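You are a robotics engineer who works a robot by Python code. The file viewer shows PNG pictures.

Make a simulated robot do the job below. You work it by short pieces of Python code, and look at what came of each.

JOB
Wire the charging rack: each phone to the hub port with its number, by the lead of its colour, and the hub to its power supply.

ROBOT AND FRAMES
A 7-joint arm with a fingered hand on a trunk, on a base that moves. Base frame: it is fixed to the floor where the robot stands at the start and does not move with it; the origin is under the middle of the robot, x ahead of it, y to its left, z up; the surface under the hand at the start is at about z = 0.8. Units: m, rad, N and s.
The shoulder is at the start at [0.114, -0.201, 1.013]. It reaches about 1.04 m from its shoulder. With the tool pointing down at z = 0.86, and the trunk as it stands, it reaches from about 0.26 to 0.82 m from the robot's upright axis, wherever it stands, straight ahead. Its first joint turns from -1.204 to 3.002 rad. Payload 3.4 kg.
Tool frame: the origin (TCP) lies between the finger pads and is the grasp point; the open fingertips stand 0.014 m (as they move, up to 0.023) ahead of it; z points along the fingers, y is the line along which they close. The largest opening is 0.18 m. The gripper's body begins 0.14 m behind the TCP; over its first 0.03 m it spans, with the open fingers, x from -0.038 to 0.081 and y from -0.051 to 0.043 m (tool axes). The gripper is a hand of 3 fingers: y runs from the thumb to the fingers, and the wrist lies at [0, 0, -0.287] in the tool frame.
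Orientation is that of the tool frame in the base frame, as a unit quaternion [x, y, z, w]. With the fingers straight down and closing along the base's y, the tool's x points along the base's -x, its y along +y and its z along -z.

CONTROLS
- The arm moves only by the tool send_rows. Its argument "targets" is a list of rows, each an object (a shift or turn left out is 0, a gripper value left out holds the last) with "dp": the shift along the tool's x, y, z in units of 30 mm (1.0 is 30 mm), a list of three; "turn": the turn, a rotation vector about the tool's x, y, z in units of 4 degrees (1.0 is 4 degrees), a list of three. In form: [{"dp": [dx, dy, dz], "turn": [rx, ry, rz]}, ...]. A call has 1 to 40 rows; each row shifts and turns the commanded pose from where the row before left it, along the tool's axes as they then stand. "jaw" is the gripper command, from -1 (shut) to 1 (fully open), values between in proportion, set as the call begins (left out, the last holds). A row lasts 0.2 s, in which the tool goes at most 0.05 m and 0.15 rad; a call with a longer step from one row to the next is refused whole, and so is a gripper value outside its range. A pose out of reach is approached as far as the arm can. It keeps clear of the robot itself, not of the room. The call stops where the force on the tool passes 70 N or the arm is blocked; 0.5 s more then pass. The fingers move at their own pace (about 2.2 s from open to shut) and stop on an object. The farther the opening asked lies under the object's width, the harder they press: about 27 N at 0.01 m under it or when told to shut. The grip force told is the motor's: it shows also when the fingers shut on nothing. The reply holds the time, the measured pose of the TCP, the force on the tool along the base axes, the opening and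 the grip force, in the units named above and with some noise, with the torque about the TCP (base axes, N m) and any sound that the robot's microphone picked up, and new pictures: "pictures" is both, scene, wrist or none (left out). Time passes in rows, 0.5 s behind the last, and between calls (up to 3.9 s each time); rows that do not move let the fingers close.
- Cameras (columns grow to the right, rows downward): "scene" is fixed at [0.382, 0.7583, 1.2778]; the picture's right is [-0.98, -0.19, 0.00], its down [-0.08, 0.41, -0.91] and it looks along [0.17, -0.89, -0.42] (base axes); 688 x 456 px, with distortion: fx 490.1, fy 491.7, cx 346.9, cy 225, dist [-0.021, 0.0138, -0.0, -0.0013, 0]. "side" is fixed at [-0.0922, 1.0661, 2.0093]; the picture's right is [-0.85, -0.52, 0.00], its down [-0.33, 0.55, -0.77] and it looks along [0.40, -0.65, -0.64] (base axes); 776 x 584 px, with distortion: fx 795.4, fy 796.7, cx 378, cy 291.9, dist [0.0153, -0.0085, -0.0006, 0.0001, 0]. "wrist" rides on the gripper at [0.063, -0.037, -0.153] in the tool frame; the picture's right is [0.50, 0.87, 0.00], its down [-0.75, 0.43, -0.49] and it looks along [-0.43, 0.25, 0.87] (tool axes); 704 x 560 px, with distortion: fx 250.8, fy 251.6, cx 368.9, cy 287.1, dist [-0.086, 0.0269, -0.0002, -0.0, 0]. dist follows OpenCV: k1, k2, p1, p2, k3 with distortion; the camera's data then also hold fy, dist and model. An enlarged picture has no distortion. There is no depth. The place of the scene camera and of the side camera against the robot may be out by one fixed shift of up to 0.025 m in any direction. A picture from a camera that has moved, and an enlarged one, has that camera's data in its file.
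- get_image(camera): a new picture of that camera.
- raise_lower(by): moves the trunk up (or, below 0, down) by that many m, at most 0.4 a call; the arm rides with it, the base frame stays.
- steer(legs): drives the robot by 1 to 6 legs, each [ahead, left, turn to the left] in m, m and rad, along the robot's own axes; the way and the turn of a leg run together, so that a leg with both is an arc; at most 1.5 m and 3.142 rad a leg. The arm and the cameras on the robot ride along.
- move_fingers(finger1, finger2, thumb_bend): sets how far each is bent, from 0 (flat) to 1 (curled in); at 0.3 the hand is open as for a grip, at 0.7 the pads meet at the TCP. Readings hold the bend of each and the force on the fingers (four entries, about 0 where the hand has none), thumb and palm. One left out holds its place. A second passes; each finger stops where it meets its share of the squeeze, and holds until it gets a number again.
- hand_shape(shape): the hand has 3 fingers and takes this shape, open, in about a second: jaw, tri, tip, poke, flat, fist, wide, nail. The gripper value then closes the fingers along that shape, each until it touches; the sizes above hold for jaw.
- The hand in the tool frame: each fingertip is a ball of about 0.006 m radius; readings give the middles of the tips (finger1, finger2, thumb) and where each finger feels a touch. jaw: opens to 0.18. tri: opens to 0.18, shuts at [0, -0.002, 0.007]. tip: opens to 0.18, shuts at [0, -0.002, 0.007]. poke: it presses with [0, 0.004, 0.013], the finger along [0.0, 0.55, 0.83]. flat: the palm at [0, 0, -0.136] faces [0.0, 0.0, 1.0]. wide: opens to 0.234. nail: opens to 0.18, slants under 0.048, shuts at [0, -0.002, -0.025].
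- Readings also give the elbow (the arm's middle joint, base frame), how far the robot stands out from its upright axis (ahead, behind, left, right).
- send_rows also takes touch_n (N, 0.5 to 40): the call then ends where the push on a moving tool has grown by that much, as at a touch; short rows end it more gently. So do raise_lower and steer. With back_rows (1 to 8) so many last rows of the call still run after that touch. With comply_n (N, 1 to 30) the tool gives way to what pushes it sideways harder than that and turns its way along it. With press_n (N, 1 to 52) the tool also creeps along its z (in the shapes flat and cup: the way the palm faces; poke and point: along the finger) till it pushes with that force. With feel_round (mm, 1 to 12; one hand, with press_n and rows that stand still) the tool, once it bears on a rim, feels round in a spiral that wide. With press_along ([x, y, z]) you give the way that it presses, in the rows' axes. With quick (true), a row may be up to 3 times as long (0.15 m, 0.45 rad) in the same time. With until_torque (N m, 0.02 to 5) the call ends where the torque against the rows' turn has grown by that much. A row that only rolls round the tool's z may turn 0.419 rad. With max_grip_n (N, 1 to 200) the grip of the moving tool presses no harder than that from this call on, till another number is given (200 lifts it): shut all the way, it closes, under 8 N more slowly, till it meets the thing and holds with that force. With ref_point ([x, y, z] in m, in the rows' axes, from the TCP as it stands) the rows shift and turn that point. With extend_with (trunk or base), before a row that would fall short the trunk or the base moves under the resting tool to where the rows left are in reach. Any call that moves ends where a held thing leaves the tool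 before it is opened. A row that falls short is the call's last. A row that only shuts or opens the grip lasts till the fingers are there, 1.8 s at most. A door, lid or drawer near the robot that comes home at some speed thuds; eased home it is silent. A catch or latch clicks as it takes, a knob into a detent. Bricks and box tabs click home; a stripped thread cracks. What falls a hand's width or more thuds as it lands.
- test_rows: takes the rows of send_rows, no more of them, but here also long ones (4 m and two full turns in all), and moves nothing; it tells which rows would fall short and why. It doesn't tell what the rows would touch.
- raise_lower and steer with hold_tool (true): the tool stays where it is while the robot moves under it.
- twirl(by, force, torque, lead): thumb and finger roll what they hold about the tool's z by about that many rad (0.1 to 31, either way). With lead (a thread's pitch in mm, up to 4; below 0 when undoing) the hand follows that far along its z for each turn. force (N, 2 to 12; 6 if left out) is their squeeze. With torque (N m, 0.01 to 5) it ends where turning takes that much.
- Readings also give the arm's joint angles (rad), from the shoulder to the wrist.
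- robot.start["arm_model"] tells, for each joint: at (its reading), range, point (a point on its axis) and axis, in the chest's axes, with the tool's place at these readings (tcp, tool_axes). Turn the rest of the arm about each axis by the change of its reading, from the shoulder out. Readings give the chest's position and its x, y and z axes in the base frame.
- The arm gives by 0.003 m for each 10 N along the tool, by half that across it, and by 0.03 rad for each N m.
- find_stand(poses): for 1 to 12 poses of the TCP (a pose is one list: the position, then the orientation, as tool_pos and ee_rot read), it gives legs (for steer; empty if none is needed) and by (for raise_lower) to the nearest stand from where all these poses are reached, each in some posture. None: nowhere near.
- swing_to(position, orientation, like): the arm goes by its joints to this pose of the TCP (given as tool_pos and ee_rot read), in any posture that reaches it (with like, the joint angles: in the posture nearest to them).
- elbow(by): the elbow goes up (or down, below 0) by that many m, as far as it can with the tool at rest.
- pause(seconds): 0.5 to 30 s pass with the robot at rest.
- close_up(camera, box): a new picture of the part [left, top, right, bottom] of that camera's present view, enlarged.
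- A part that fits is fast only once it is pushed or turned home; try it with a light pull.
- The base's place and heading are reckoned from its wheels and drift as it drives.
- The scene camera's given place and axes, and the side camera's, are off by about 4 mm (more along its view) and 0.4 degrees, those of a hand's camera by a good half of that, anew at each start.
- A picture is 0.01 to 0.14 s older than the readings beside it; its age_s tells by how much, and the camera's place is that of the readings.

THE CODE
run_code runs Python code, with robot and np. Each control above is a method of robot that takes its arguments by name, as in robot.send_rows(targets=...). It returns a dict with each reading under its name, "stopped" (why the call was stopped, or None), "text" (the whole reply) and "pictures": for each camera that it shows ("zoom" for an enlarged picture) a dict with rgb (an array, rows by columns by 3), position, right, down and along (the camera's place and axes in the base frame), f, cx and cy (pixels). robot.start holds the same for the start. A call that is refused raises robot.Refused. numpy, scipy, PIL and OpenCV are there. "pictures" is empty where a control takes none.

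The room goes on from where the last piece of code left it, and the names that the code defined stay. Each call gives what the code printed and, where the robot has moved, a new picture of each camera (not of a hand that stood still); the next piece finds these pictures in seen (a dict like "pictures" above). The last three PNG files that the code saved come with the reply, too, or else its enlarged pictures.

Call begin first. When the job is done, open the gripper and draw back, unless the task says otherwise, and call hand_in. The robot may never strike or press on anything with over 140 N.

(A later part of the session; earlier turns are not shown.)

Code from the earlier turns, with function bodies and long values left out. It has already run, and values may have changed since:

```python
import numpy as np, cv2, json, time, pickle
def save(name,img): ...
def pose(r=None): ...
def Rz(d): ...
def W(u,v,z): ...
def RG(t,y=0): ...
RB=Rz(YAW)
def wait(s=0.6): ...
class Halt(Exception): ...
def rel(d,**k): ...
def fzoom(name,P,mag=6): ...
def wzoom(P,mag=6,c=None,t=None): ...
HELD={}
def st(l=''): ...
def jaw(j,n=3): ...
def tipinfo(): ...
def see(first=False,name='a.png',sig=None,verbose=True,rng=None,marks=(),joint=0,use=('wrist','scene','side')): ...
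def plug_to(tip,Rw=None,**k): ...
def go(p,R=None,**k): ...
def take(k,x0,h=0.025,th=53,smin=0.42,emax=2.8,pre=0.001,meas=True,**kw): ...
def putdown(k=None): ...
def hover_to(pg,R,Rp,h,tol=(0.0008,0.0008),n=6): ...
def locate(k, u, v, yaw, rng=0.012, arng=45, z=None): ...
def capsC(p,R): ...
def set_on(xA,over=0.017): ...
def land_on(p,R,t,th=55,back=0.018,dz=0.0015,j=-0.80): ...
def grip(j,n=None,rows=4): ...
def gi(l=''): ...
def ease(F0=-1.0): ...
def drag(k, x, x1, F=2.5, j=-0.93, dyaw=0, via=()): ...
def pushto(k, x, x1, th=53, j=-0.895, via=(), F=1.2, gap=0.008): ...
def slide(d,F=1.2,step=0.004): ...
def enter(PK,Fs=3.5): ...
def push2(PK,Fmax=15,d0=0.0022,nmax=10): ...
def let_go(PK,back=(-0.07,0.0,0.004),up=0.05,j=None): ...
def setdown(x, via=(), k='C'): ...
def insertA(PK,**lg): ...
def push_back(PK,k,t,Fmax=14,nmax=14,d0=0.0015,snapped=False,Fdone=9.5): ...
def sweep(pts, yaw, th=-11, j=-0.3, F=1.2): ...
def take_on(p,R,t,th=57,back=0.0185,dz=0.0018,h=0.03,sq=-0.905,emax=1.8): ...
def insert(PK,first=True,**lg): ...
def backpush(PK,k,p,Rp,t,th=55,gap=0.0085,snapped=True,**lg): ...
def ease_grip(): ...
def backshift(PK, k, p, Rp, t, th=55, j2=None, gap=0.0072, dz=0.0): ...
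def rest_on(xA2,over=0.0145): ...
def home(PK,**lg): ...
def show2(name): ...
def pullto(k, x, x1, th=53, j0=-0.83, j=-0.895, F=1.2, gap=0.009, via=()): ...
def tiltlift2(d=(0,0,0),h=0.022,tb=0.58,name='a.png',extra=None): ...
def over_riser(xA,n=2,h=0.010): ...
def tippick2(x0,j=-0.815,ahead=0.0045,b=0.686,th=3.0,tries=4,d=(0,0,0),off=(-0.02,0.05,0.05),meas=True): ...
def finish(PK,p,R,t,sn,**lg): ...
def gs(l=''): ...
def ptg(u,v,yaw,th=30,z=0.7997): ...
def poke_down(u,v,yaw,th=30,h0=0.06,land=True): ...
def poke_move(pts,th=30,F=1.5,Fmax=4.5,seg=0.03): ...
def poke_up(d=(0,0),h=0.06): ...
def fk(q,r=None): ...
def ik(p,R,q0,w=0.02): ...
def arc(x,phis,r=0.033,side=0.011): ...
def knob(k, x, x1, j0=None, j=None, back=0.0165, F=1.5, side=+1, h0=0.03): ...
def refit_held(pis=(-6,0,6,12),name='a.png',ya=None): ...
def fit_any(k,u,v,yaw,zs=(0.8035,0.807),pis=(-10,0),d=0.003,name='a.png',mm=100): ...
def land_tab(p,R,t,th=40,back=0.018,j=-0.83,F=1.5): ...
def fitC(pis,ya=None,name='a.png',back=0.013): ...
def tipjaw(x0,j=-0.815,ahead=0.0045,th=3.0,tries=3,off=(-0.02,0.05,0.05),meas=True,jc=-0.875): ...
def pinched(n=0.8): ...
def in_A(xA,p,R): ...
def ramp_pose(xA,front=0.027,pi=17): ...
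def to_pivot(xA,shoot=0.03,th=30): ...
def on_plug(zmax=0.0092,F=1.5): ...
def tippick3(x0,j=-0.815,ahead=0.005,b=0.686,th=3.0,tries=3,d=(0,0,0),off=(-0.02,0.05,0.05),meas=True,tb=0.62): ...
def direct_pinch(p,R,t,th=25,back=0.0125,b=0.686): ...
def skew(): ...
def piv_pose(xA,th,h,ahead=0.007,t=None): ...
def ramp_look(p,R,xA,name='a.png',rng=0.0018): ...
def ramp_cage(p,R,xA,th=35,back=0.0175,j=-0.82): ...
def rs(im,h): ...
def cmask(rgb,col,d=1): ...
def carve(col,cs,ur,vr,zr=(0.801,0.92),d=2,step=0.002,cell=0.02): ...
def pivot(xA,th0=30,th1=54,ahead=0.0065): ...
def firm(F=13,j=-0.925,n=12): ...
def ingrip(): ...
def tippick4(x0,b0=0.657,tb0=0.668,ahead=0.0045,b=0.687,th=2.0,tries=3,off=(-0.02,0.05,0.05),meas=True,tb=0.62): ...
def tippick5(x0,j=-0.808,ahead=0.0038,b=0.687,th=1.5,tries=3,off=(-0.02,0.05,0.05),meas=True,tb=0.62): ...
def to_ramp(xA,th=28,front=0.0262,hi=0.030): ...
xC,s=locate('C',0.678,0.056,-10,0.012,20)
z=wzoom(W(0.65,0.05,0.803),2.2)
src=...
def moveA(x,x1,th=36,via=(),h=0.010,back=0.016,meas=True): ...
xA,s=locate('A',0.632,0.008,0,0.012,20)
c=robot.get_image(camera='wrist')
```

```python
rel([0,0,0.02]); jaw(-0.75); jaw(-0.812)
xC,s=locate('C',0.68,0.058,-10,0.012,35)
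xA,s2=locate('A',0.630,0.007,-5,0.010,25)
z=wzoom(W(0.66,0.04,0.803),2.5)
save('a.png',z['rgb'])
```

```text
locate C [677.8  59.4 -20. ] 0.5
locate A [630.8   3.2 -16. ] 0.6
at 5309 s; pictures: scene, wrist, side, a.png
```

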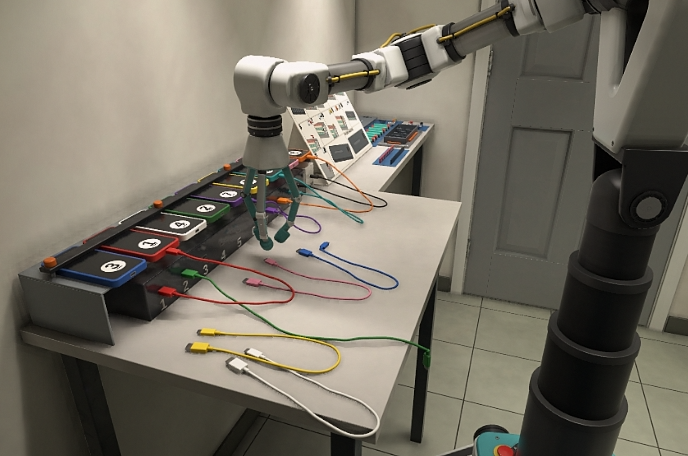

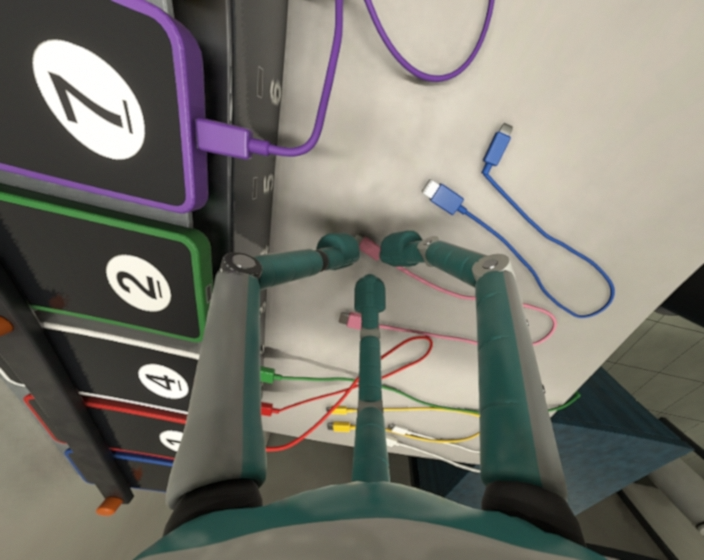

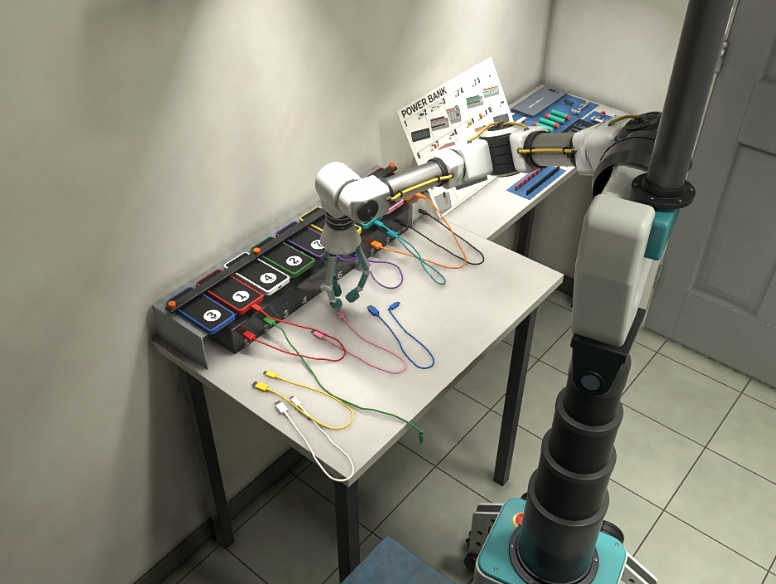

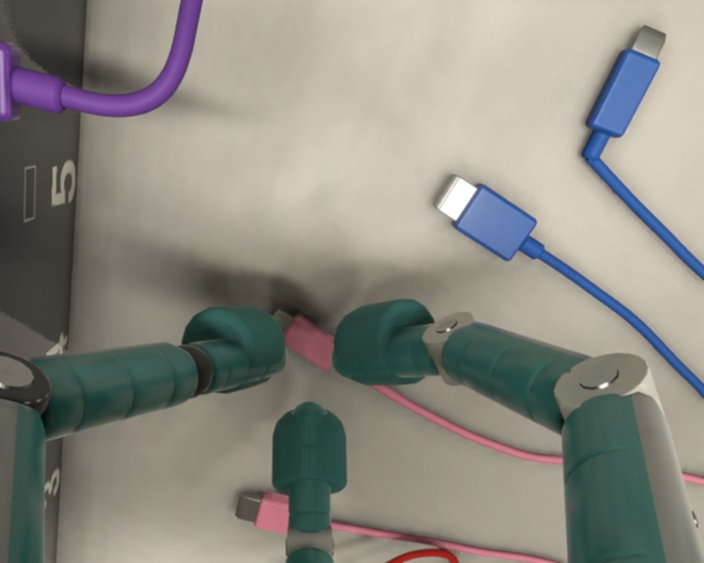

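```python
try:
    out=tippick5(xC)
    ingrip()
except Halt as e:
    print('HALT',e)
```

```text
fit C [678.6  58.4 -21. ] 0.52
  refit [0.4 1.  1.4] 0.54
  landed [-1.5  0.7  0.9] x [ 12.9 -13.1] h [10.5 10.1]
  touch p [667.2  64.7 817.3] F [ 0.4 -0.  -0.2] b [0.66, 0.66, 0.66] ff [0.1, 0.0, 0.2] touch []
  tilt [ -0.1  10.  -19.1] [0.5, 0.15, 0.25] tips in plug frame [[-18.9, -14.4, 1.9], [-18.4, 11.7, 2.0], [3.0, -2.2, 6.2]]
  tilt [  1.7   6.3 -14. ] [0.46, 0.48, 0.49] tips in plug frame [[-16.2, -11.7, 4.0], [-12.5, 14.1, 4.2], [8.1, -1.9, 5.9]]
  state tips [[12.7, 8.3, 7.0], [-13.4, 7.8, 6.5], [-0.2, -14.0, 7.2]] ff [0.4, 0.0, 0.2] w 0.0176 gf 0.2 F [ 0.3 -0.3  0.5] touch [[10.1, 10.6, 13.8], None, None]
  again [674.6  64.4 -13.2] 0.5
  refit [ 0.4 -0.2 -0.2] 0.58
  landed [ 0.1 -1.9  0.5] x [ 11.9 -13.6] h [9.9 9.8]
  touch p [664.5  64.6 816.9] F [-0.1 -0.2  0. ] b [0.66, 0.66, 0.66] ff [0.0, 0.0, 0.1] touch []
  tilt [  1.4  16.3 -10.7] [0.52, 0.52, 0.49] tips in plug frame [[-18.2, -14.1, -0.1], [-17.0, 11.0, -0.2], [4.0, -2.9, 7.3]]
  tilt [  1.8  16.5 -10.8] [0.49, 0.55, 0.5] tips in plug frame [[-15.6, -14.9, 0.2], [-15.2, 11.1, 0.2], [6.1, -2.7, 7.4]]
  state tips [[13.2, 6.8, 7.4], [-12.8, 7.1, 6.8], [0.3, -15.7, 7.0]] ff [2.4, 0.3, 0.5] w 0.0169 gf 0.0 F [-0.5 -0.3  3.9] touch [[11.7, 10.9, 15.2], [-12.0, 11.0, 15.3], [-0.8, -11.4, 12.0]]
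  closed x [  9.8 -10.2] h [9.  7.8] p [665.9  65.2 815.7] F [-0.2  0.5  1.5] b [0.68, 0.68, 0.66] ff [4.7, 5.5, 1.6] touch [[6.2, 5.6, 6.7], [-5.3, 5.3, 7.5], [-0.2, -11.5, 10.9]]
  up x [  9.8 -10.2] h [13.8 12.6] p [667.3  65.6 820.5] F [-0.3  0.1  0.1] b [0.68, 0.68, 0.67] ff [5.0, 5.1, 0.6] touch [[6.5, 5.0, 7.1], [-6.1, 4.9, 8.0], [-0.2, -11.0, 11.5]]
  up x [10.8 -9.9] h [27.8 28.8] p [665.6  66.4 835.5] F [ 0.2 -0.1 -0.4] b [0.67, 0.68, 0.62] ff [3.7, 3.8, 0.1] touch [[7.0, 7.0, 8.5], [-5.2, 5.9, 7.3], None]
  t [ 1.7 -0.3  0.6] 1 tip [682.01  61.47 824.13] rpy [  1.3   6.2 -16.6] slip [-0.9 -0.3  0.7] [0.42, 0.55, 0.54]
  grip [-15.   -0.6   2.1]
  grip [-15.   -0.6   2.1] 8.0
at 5365 s; pictures: scene, wrist, side, a.png
```

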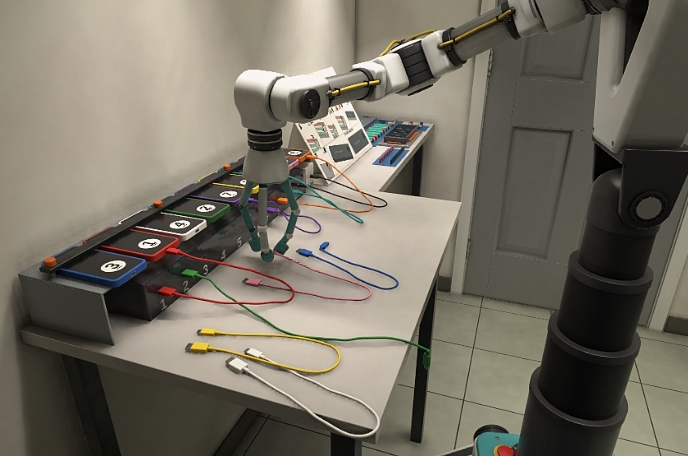

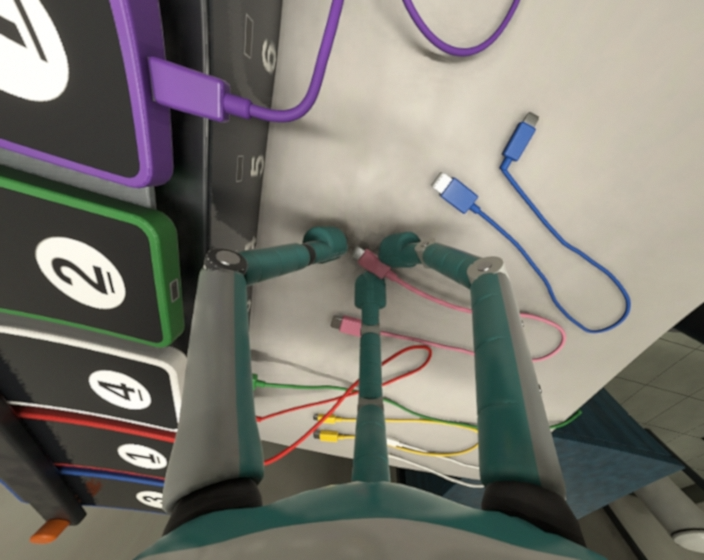

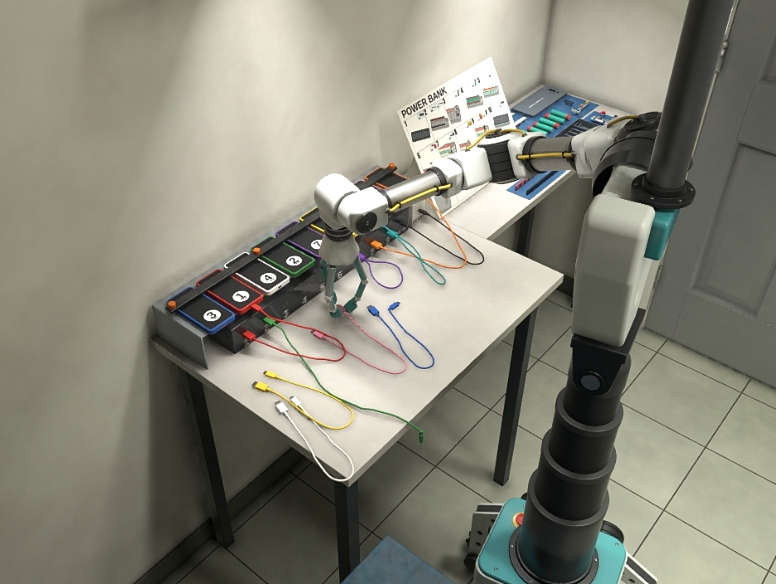

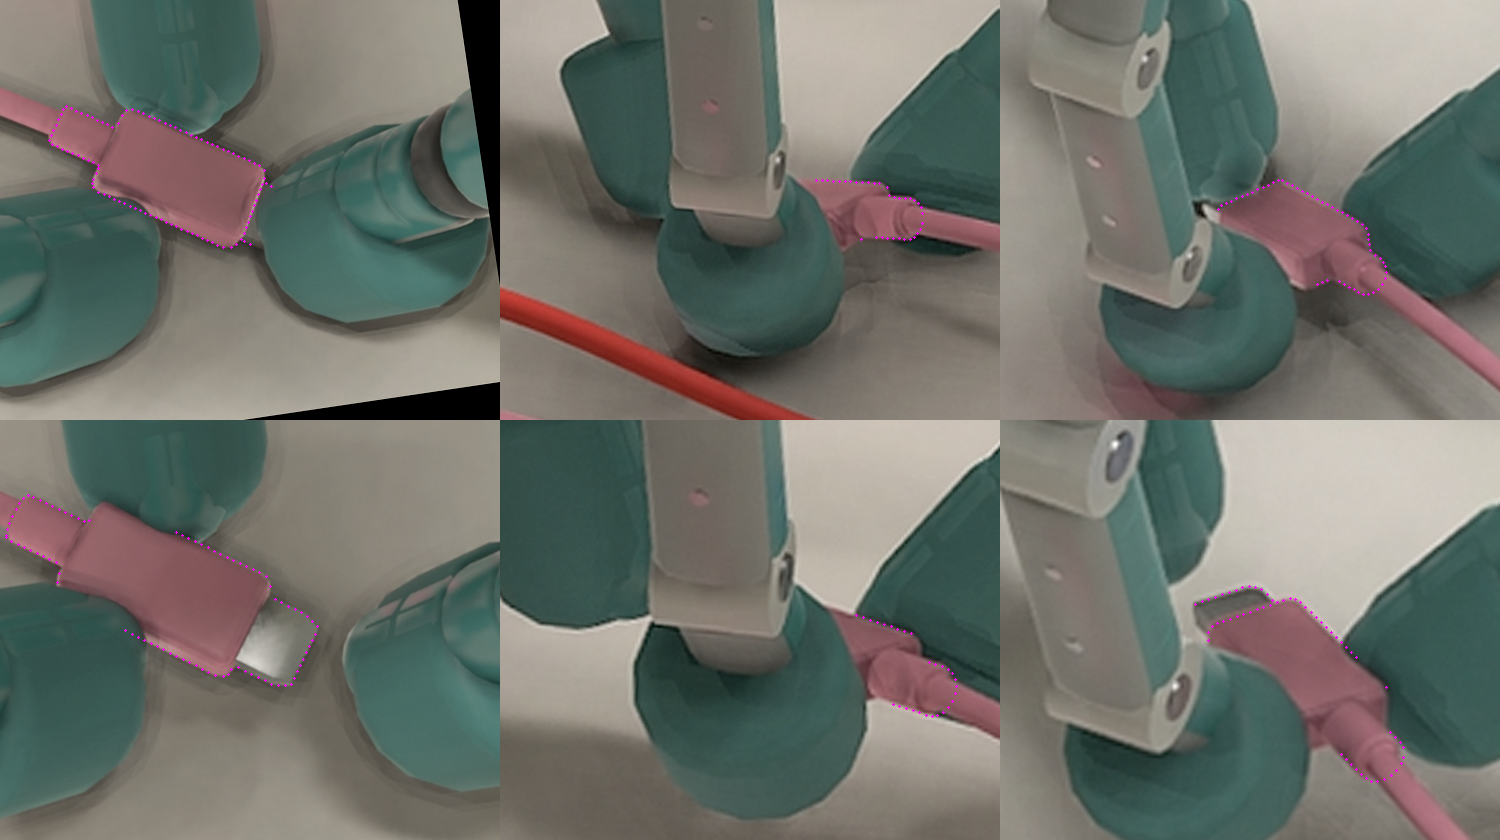

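```python
try:
    xA=to_pivot(xA,shoot=0)
    print(xA); ingrip(); gi('now')
except Halt as e:
    print('HALT',e)
```

```text
over x [10.8 -9.9] y [  6.8   5.6 -25.1] ff [3.8, 3.9, 0.0] w 0.0193 touch [[7.5, 7.0, 8.0], [-5.1, 5.6, 7.7], None]
no sockets seen
  t [ 1.7 -0.3  0.6] 0 tip [658.13  -6.09 827.53] rpy [  6.3 -18.3 -17.4] slip [ 0.1 -1.5 -2.3] [0.48, 0.52, 0.48]
  riser [632.1   3.2 -16. ] 0.52
  pinch in A frame [ 5.8 -0.9 24.3] tail [-5.3 -0.9 16.9] grip [-15.1   0.7   3.5] theta 11.6
[  0.6321   0.0032 -16.0208]
  grip [-15.1   0.7   3.5] 11.6
now tips [[10.8, 6.8, 7.8], [-9.9, 5.6, 6.9], [-0.1, -25.1, 7.9]] ff [3.8, 3.9, 0.0] w 0.0193 gf 4.1 F [ 0.1  0.2 -0.2] touch [[7.5, 7.0, 8.0], [-5.1, 5.6, 7.7], None]
at 5369 s; pictures: scene, wrist, side, a.png
```

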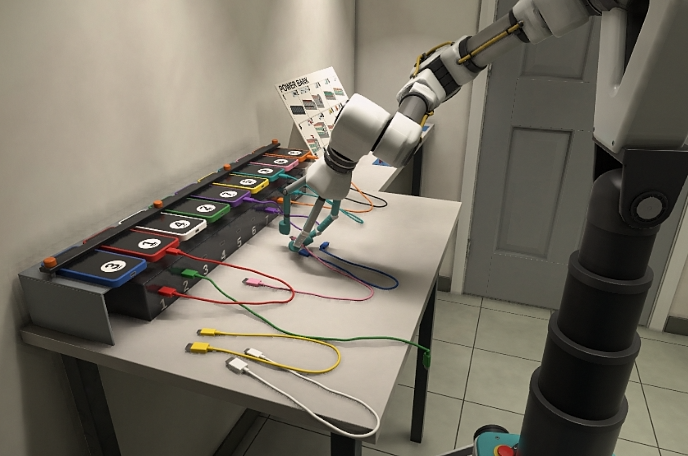

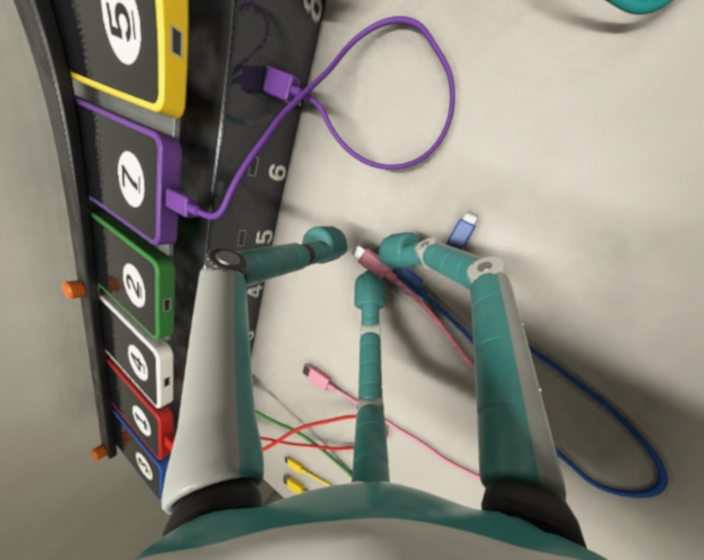

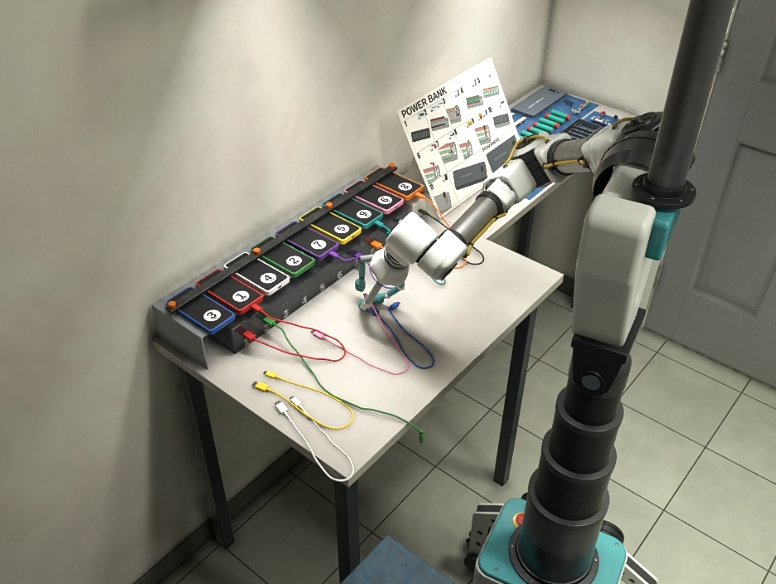

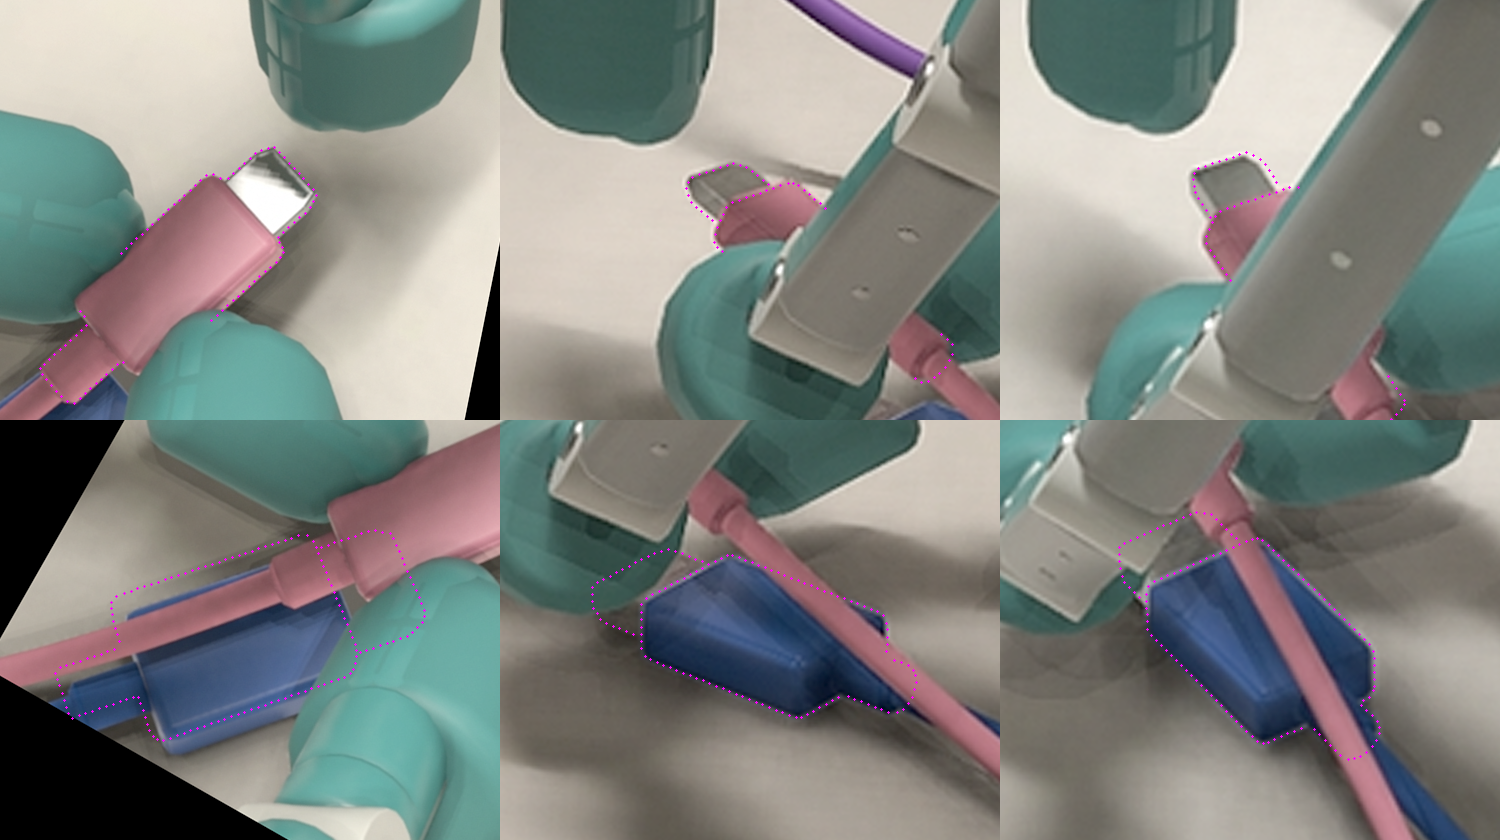

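```python
src='''
def pivot1(xA,th0=30,th1=54,ahead=0.0065,hs=(0.0110,0.0104,0.0102,0.0100)):
    t=HELD['t']
    pg,Rg=piv_pose(xA,th0,0.015,ahead,t); hover_to(pg,Rg,RB@Rz(xA[2]),0.0,(0.0012,0.0008),n=4)
    P=[piv_pose(xA,th,h,ahead,t) for th,h in zip((th0,th0+8,(th0+8+th1)/2,th1),hs)]
    gp=HELD['p']-HELD['R'][:,0]*(HELD['R'][:,0]@(HELD['p']-HELD['G'])); bk=np.linalg.norm(HELD['p']-gp)
    for i,(pg,Rg) in enumerate(P):
        go(pg,Rg,step=0.0015,**({'touch_n':2.0} if i==0 else {})); st('  lean '+tipinfo()); pinched()
    HELD['R']=pose()[1].T@RB@Rz(xA[2]); HELD['p']=gp+bk*HELD['R'][:,0]
    p,R,tip=see(True,None,rng=0.0024,sig=(2,2,2,8,8,8)); in_A(xA,p,R); save('a.png',HELD['img'])
    return p,R
def pivot2(xA,j=-0.89):
    im0=HELD['img']
    grip(j,200,3); wait(1.5); gs('  jaw'); HELD['G']=np.array([0,0.006,0.0076])
    p,R,tip=see(True,None,rng=0.0024,sig=(2,2,2,8,8,8)); in_A(xA,p,R); save('a.png',np.vstack([im0,HELD['img']]))
    return p,R
'''
open('/workdir/lib72.py','w').write(src); exec(src)
try:
    p,R=pivot1(xA)
except Halt as e:
    print('HALT',e)
```

```text
lean x [10.8 -9.9] h [15.3 16.6] p [637.2   2.1 825.1] F [ 0.3 -0.   0.1] b [0.67, 0.68, 0.62] ff [3.9, 3.9, 0.0] touch [[6.3, 7.4, 8.3], [-5.5, 6.4, 7.0], None]
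  lean x [ 10.8 -11. ] h [11.9 13. ] p [634.    4.4 822.6] F [-0.   0.2 -0.1] b [0.67, 0.67, 0.62] ff [1.9, 1.4, 0.0] touch [[7.6, 7.2, 10.3], [-6.1, 6.7, 8.4], None]
  lean x [10.7 -9.8] h [13.  12.4] p [633.9   3.2 822.4] F [ 0.2 -0.2  0.2] b [0.68, 0.67, 0.62] ff [3.8, 3.6, 0.0] touch [[7.3, 5.1, 8.0], [-5.9, 6.1, 7.1], None]
  lean x [10.7 -9.8] h [12.4 11.6] p [632.2   3.  821.3] F [ 0.3 -0.5  0.4] b [0.68, 0.67, 0.62] ff [3.6, 3.7, 0.1] touch [[5.7, 5.0, 7.4], [-5.9, 5.6, 7.5], None]
  t [0.3 1.3 0.4] 2 tip [658.22  -0.11 814.37] rpy [ -5.3  -6.3 -10.8] slip [0.1 2.4 4.1] [0.42, 0.61, 0.58]
  pinch in A frame [ 2.4  0.9 12.7] tail [-8.3  0.9 10.9] grip [-17.2  -1.    0.5] theta 47.8
at 5380 s; pictures: scene, wrist, side, a.png
```

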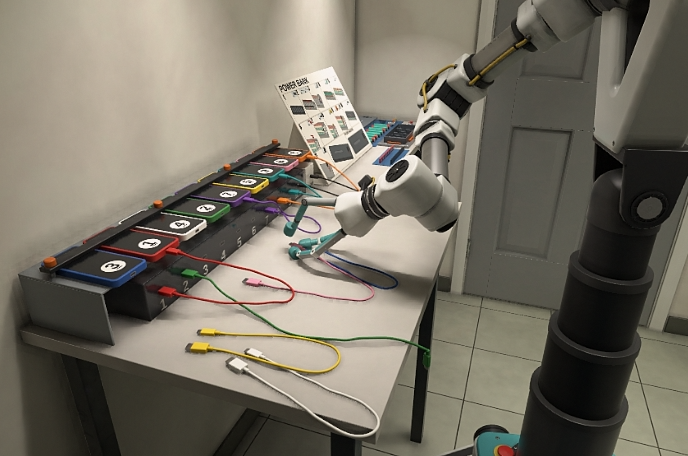

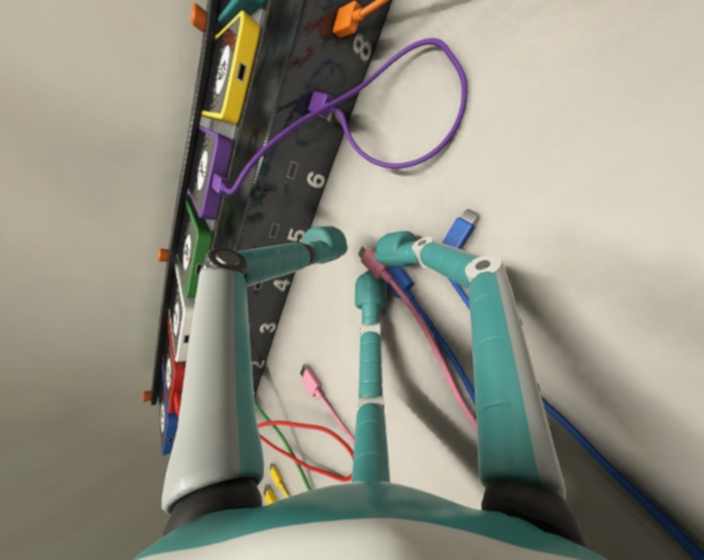

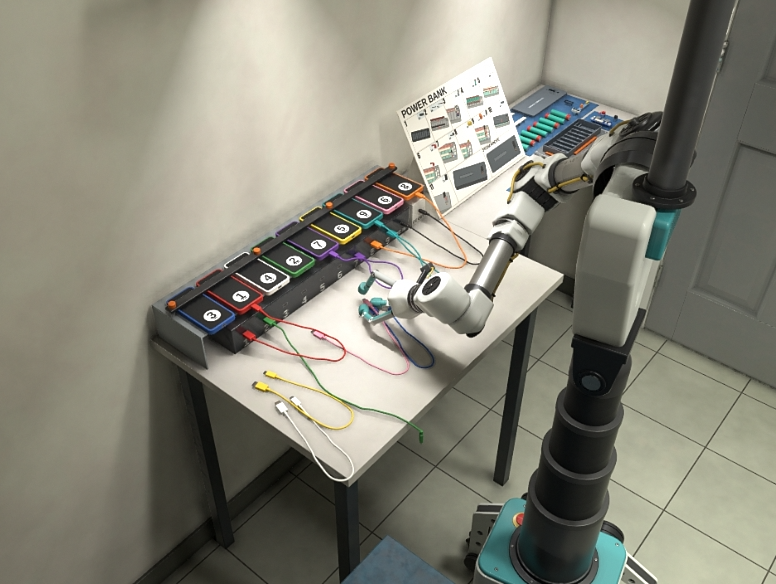

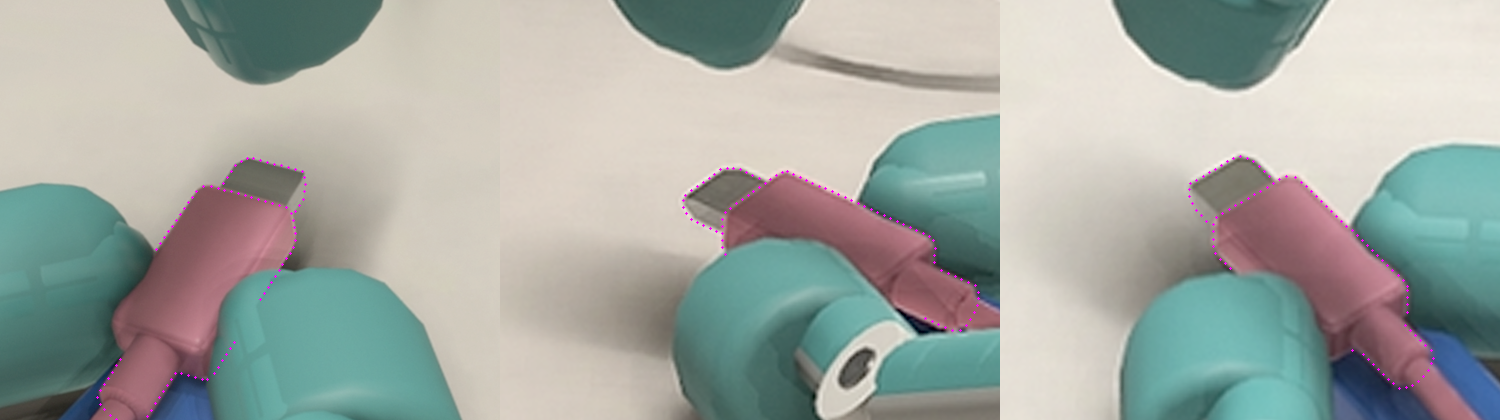

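```python
try:
    rel([0,0,-0.0013],lrn=False); st('  low '+tipinfo()); pinched()
    p,R=pivot2(xA)
except Halt as e:
    print('HALT',e)
```

```text
low x [10.8 -9.8] h [13.8 10.6] p [632.8   4.5 820.3] F [0.3 0.4 1.9] b [0.68, 0.68, 0.62] ff [4.7, 3.6, 0.0] touch [[7.6, 4.8, 7.8], [-5.6, 5.1, 7.6], None]
  jaw x [ 9.5 -9.4] y [-3.  -1.6 -8.1] ff [13.9, 13.9, 2.2] w 0.0147 touch [[5.9, -1.9, 5.2], [-5.7, -1.4, 6.3], [0.4, -4.0, 6.0]]
  t [ 0.5 -0.2  1.8] 4 tip [659.02  -2.88 813.31] rpy [ -1.4   1.6 -15.5] slip [ 1.7 -1.2  0. ] [0.35, 0.34, 0.45]
  pinch in A frame [ 2.5  0.7 12.5] tail [-7.1  1.3 14.6] grip [-18.4  -0.6  -1.8] theta 55.7
at 5385 s; pictures: scene, wrist, side, a.png
```

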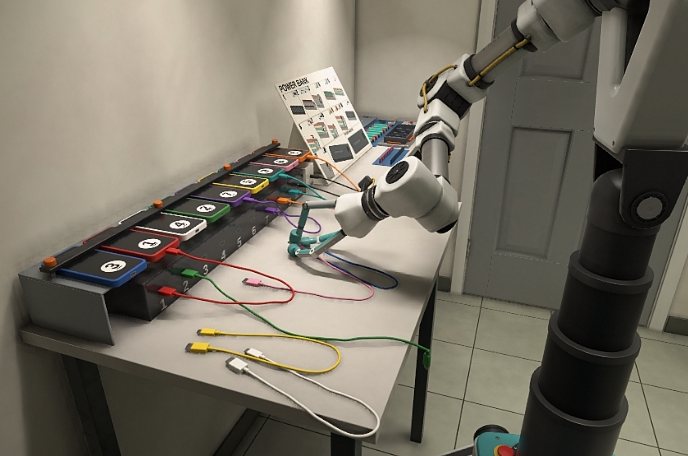

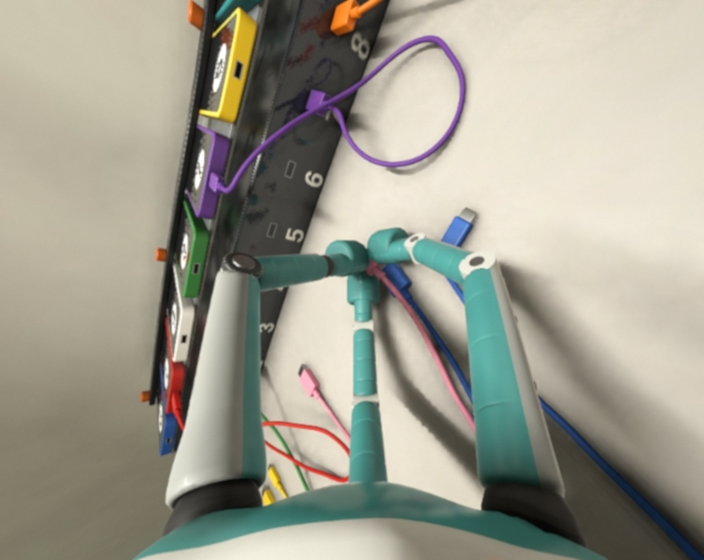

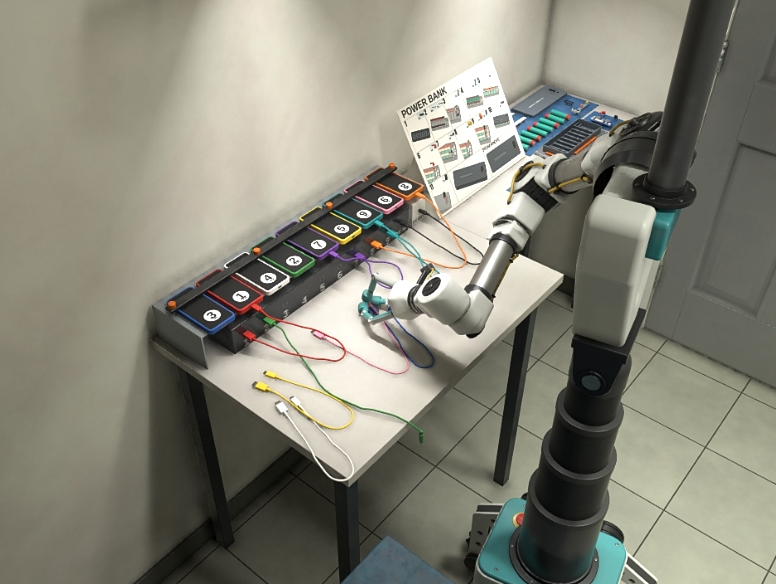

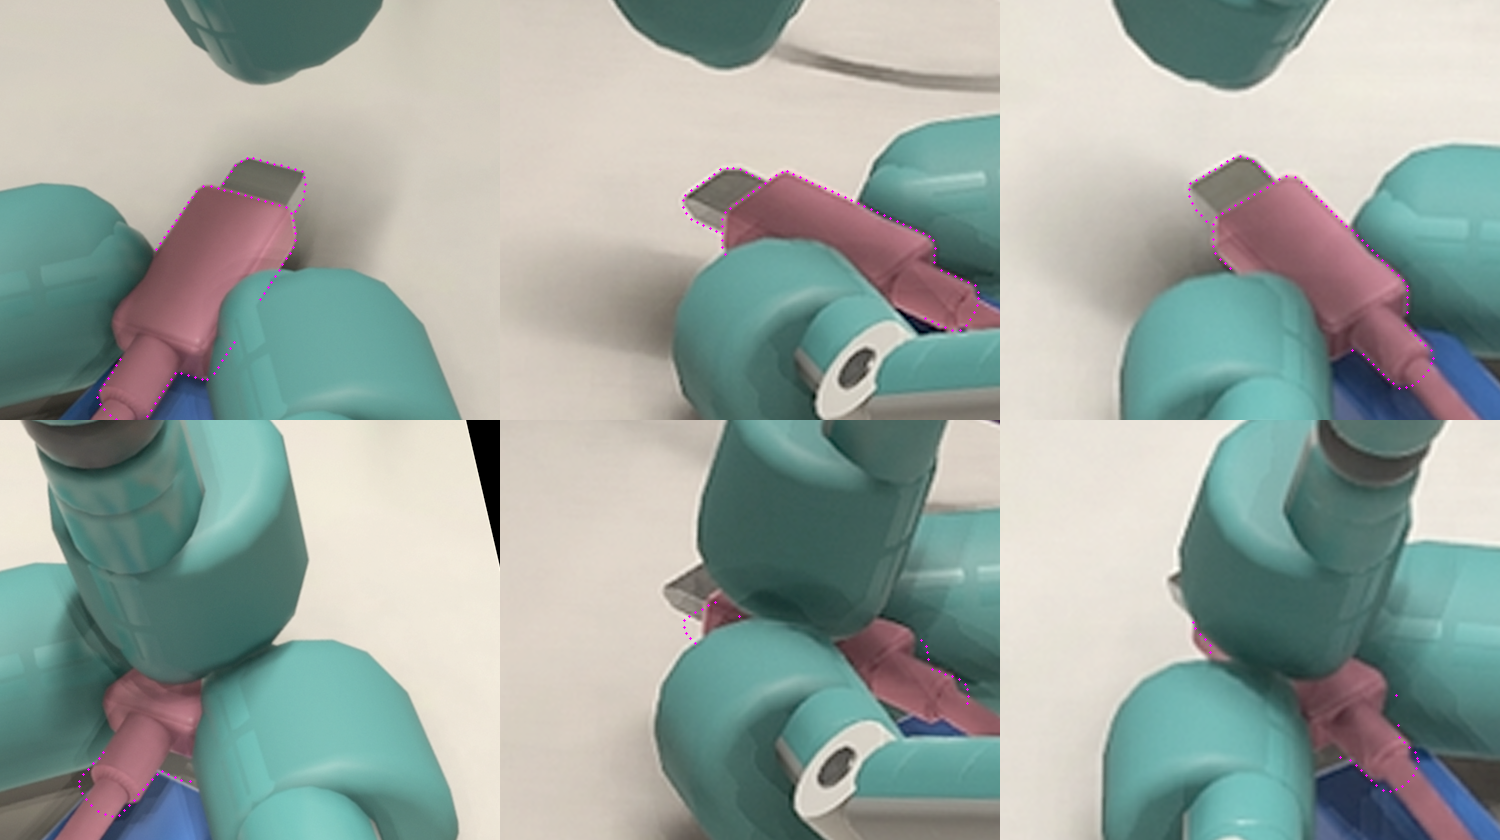

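```python
gs('now')
rel([0,0,0.010],step=0.003,lrn=False); gs('up')
out=fitC((35,45,55),back=0.015); ingrip()
```

```text
now x [ 9.5 -9.4] y [-3.  -1.6 -8.1] ff [13.9, 13.9, 2.2] w 0.0147 touch [[5.9, -1.9, 5.2], [-5.7, -1.4, 6.3], [0.4, -4.0, 6.0]]
up x [ 9.5 -9.4] y [-3.  -2.  -7.3] ff [13.9, 13.9, 3.4] w 0.0157 touch [[5.7, -1.3, 6.7], [-5.6, -2.3, 5.9], [1.2, -3.8, 5.4]]
   35 1.44 [  2.8 -12.3 -12.6] [(53, 0.42), (47, 0.39), (48, 0.5)] [-14.9   0.5   1.1] theta 41.8
   45 1.65 [ -2.   -7.3 -12.7] [(51, 0.42), (50, 0.59), (46, 0.51)] [-15.2   0.4   2.1] theta 46.8
   55 1.65 [  0.2  -6.9 -12.8] [(50, 0.42), (50, 0.59), (46, 0.51)] [-15.2   0.5   2.1] theta 47.2
  grip [-15.2   0.4   2.1] 46.8
at 5387 s; pictures: scene, wrist, side, a.png
```

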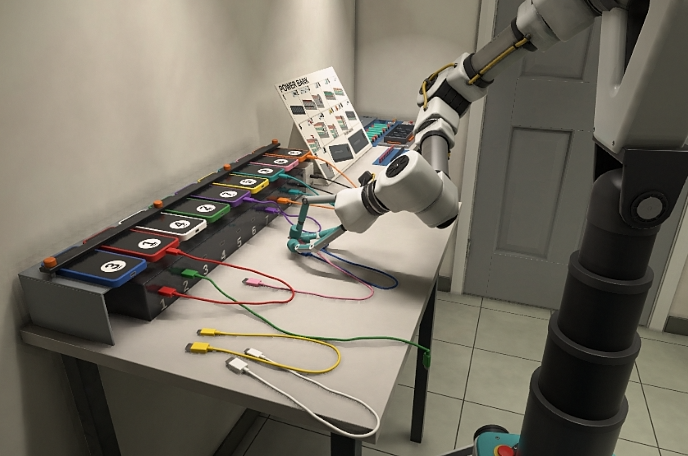

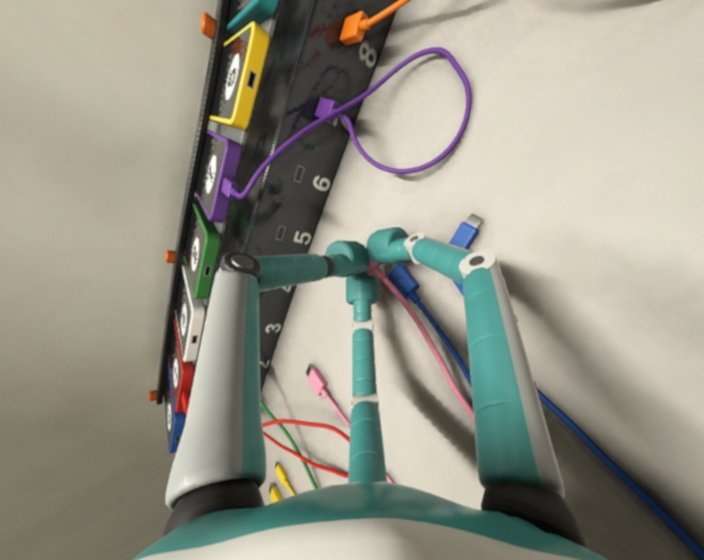

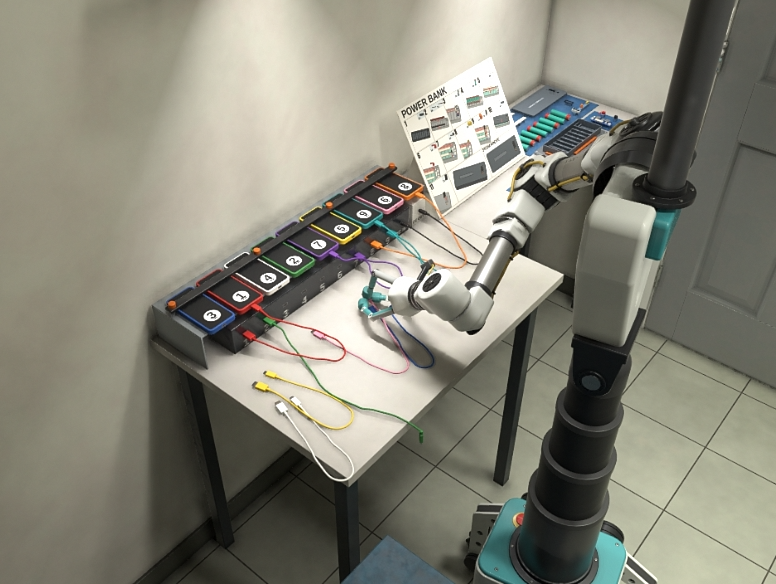

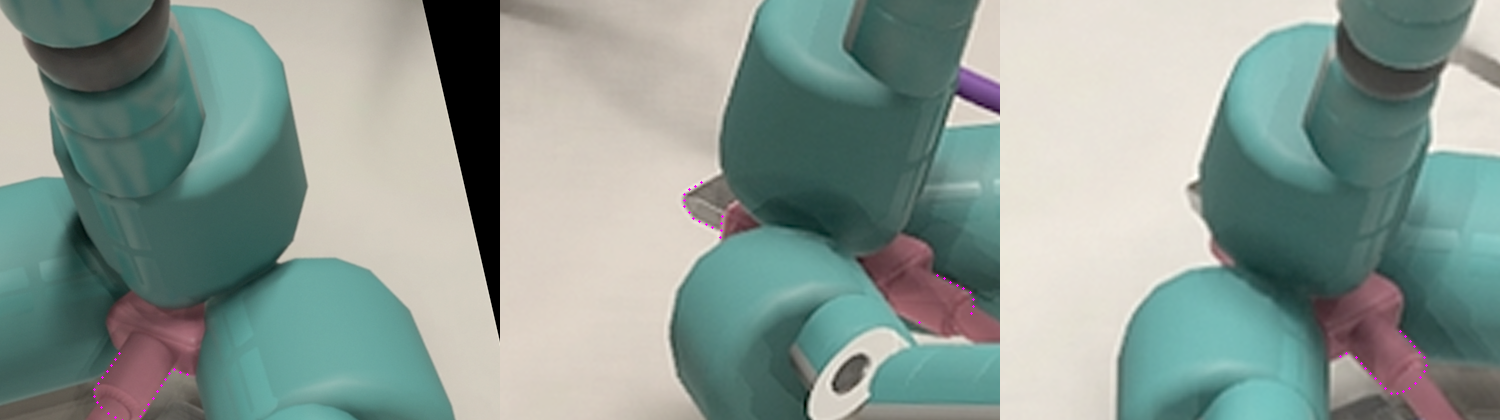

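```python
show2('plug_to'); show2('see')
try:
    plug_to(W(0.65,-0.02,0.93),step=0.008,w=0); gs('a'); pinched()
    plug_to(W(0.64,-0.14,0.985),step=0.008,w=0); gs('b'); pinched()
    plug_to(W(0.64,-0.243,0.975),step=0.008,w=0.5); gs('c'); pinched()
except Halt as e: print('HALT',e)
save('a.png',fzoom('side',W(0.6,-0.05,0.83),2.2)['rgb'])
```

```text
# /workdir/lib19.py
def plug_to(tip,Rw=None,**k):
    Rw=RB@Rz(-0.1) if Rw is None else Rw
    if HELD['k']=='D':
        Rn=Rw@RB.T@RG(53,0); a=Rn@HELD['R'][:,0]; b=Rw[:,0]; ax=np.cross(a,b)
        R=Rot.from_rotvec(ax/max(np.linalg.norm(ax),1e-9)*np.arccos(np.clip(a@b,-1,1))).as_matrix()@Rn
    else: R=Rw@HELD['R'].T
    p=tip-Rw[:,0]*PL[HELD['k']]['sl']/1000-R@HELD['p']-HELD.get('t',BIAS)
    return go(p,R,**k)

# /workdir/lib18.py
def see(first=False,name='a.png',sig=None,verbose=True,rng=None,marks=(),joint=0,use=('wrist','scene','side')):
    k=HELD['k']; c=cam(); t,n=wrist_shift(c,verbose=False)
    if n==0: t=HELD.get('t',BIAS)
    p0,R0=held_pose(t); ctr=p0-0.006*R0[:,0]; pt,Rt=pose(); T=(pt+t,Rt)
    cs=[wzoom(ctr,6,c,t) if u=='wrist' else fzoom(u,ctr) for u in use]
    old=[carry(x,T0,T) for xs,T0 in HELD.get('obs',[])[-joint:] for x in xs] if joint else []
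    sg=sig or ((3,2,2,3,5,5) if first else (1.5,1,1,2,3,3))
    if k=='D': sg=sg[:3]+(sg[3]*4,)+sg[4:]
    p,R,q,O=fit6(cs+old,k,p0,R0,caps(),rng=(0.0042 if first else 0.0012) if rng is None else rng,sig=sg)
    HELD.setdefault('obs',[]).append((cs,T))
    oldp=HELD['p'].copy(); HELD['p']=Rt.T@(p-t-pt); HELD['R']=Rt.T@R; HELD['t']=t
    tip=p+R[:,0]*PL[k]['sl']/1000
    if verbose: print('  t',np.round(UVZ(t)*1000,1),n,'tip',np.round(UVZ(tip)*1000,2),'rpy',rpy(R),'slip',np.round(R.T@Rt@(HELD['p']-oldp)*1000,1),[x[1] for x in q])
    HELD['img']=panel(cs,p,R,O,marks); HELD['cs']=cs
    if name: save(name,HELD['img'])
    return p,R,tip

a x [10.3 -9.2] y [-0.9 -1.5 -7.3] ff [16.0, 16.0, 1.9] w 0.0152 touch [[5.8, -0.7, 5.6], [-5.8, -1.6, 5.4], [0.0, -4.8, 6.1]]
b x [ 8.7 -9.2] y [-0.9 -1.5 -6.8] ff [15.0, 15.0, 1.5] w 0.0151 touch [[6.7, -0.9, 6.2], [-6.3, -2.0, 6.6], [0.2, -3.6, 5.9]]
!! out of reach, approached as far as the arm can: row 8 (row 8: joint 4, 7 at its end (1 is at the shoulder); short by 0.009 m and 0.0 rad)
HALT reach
at 5399 s; pictures: scene, wrist, side, a.png
```

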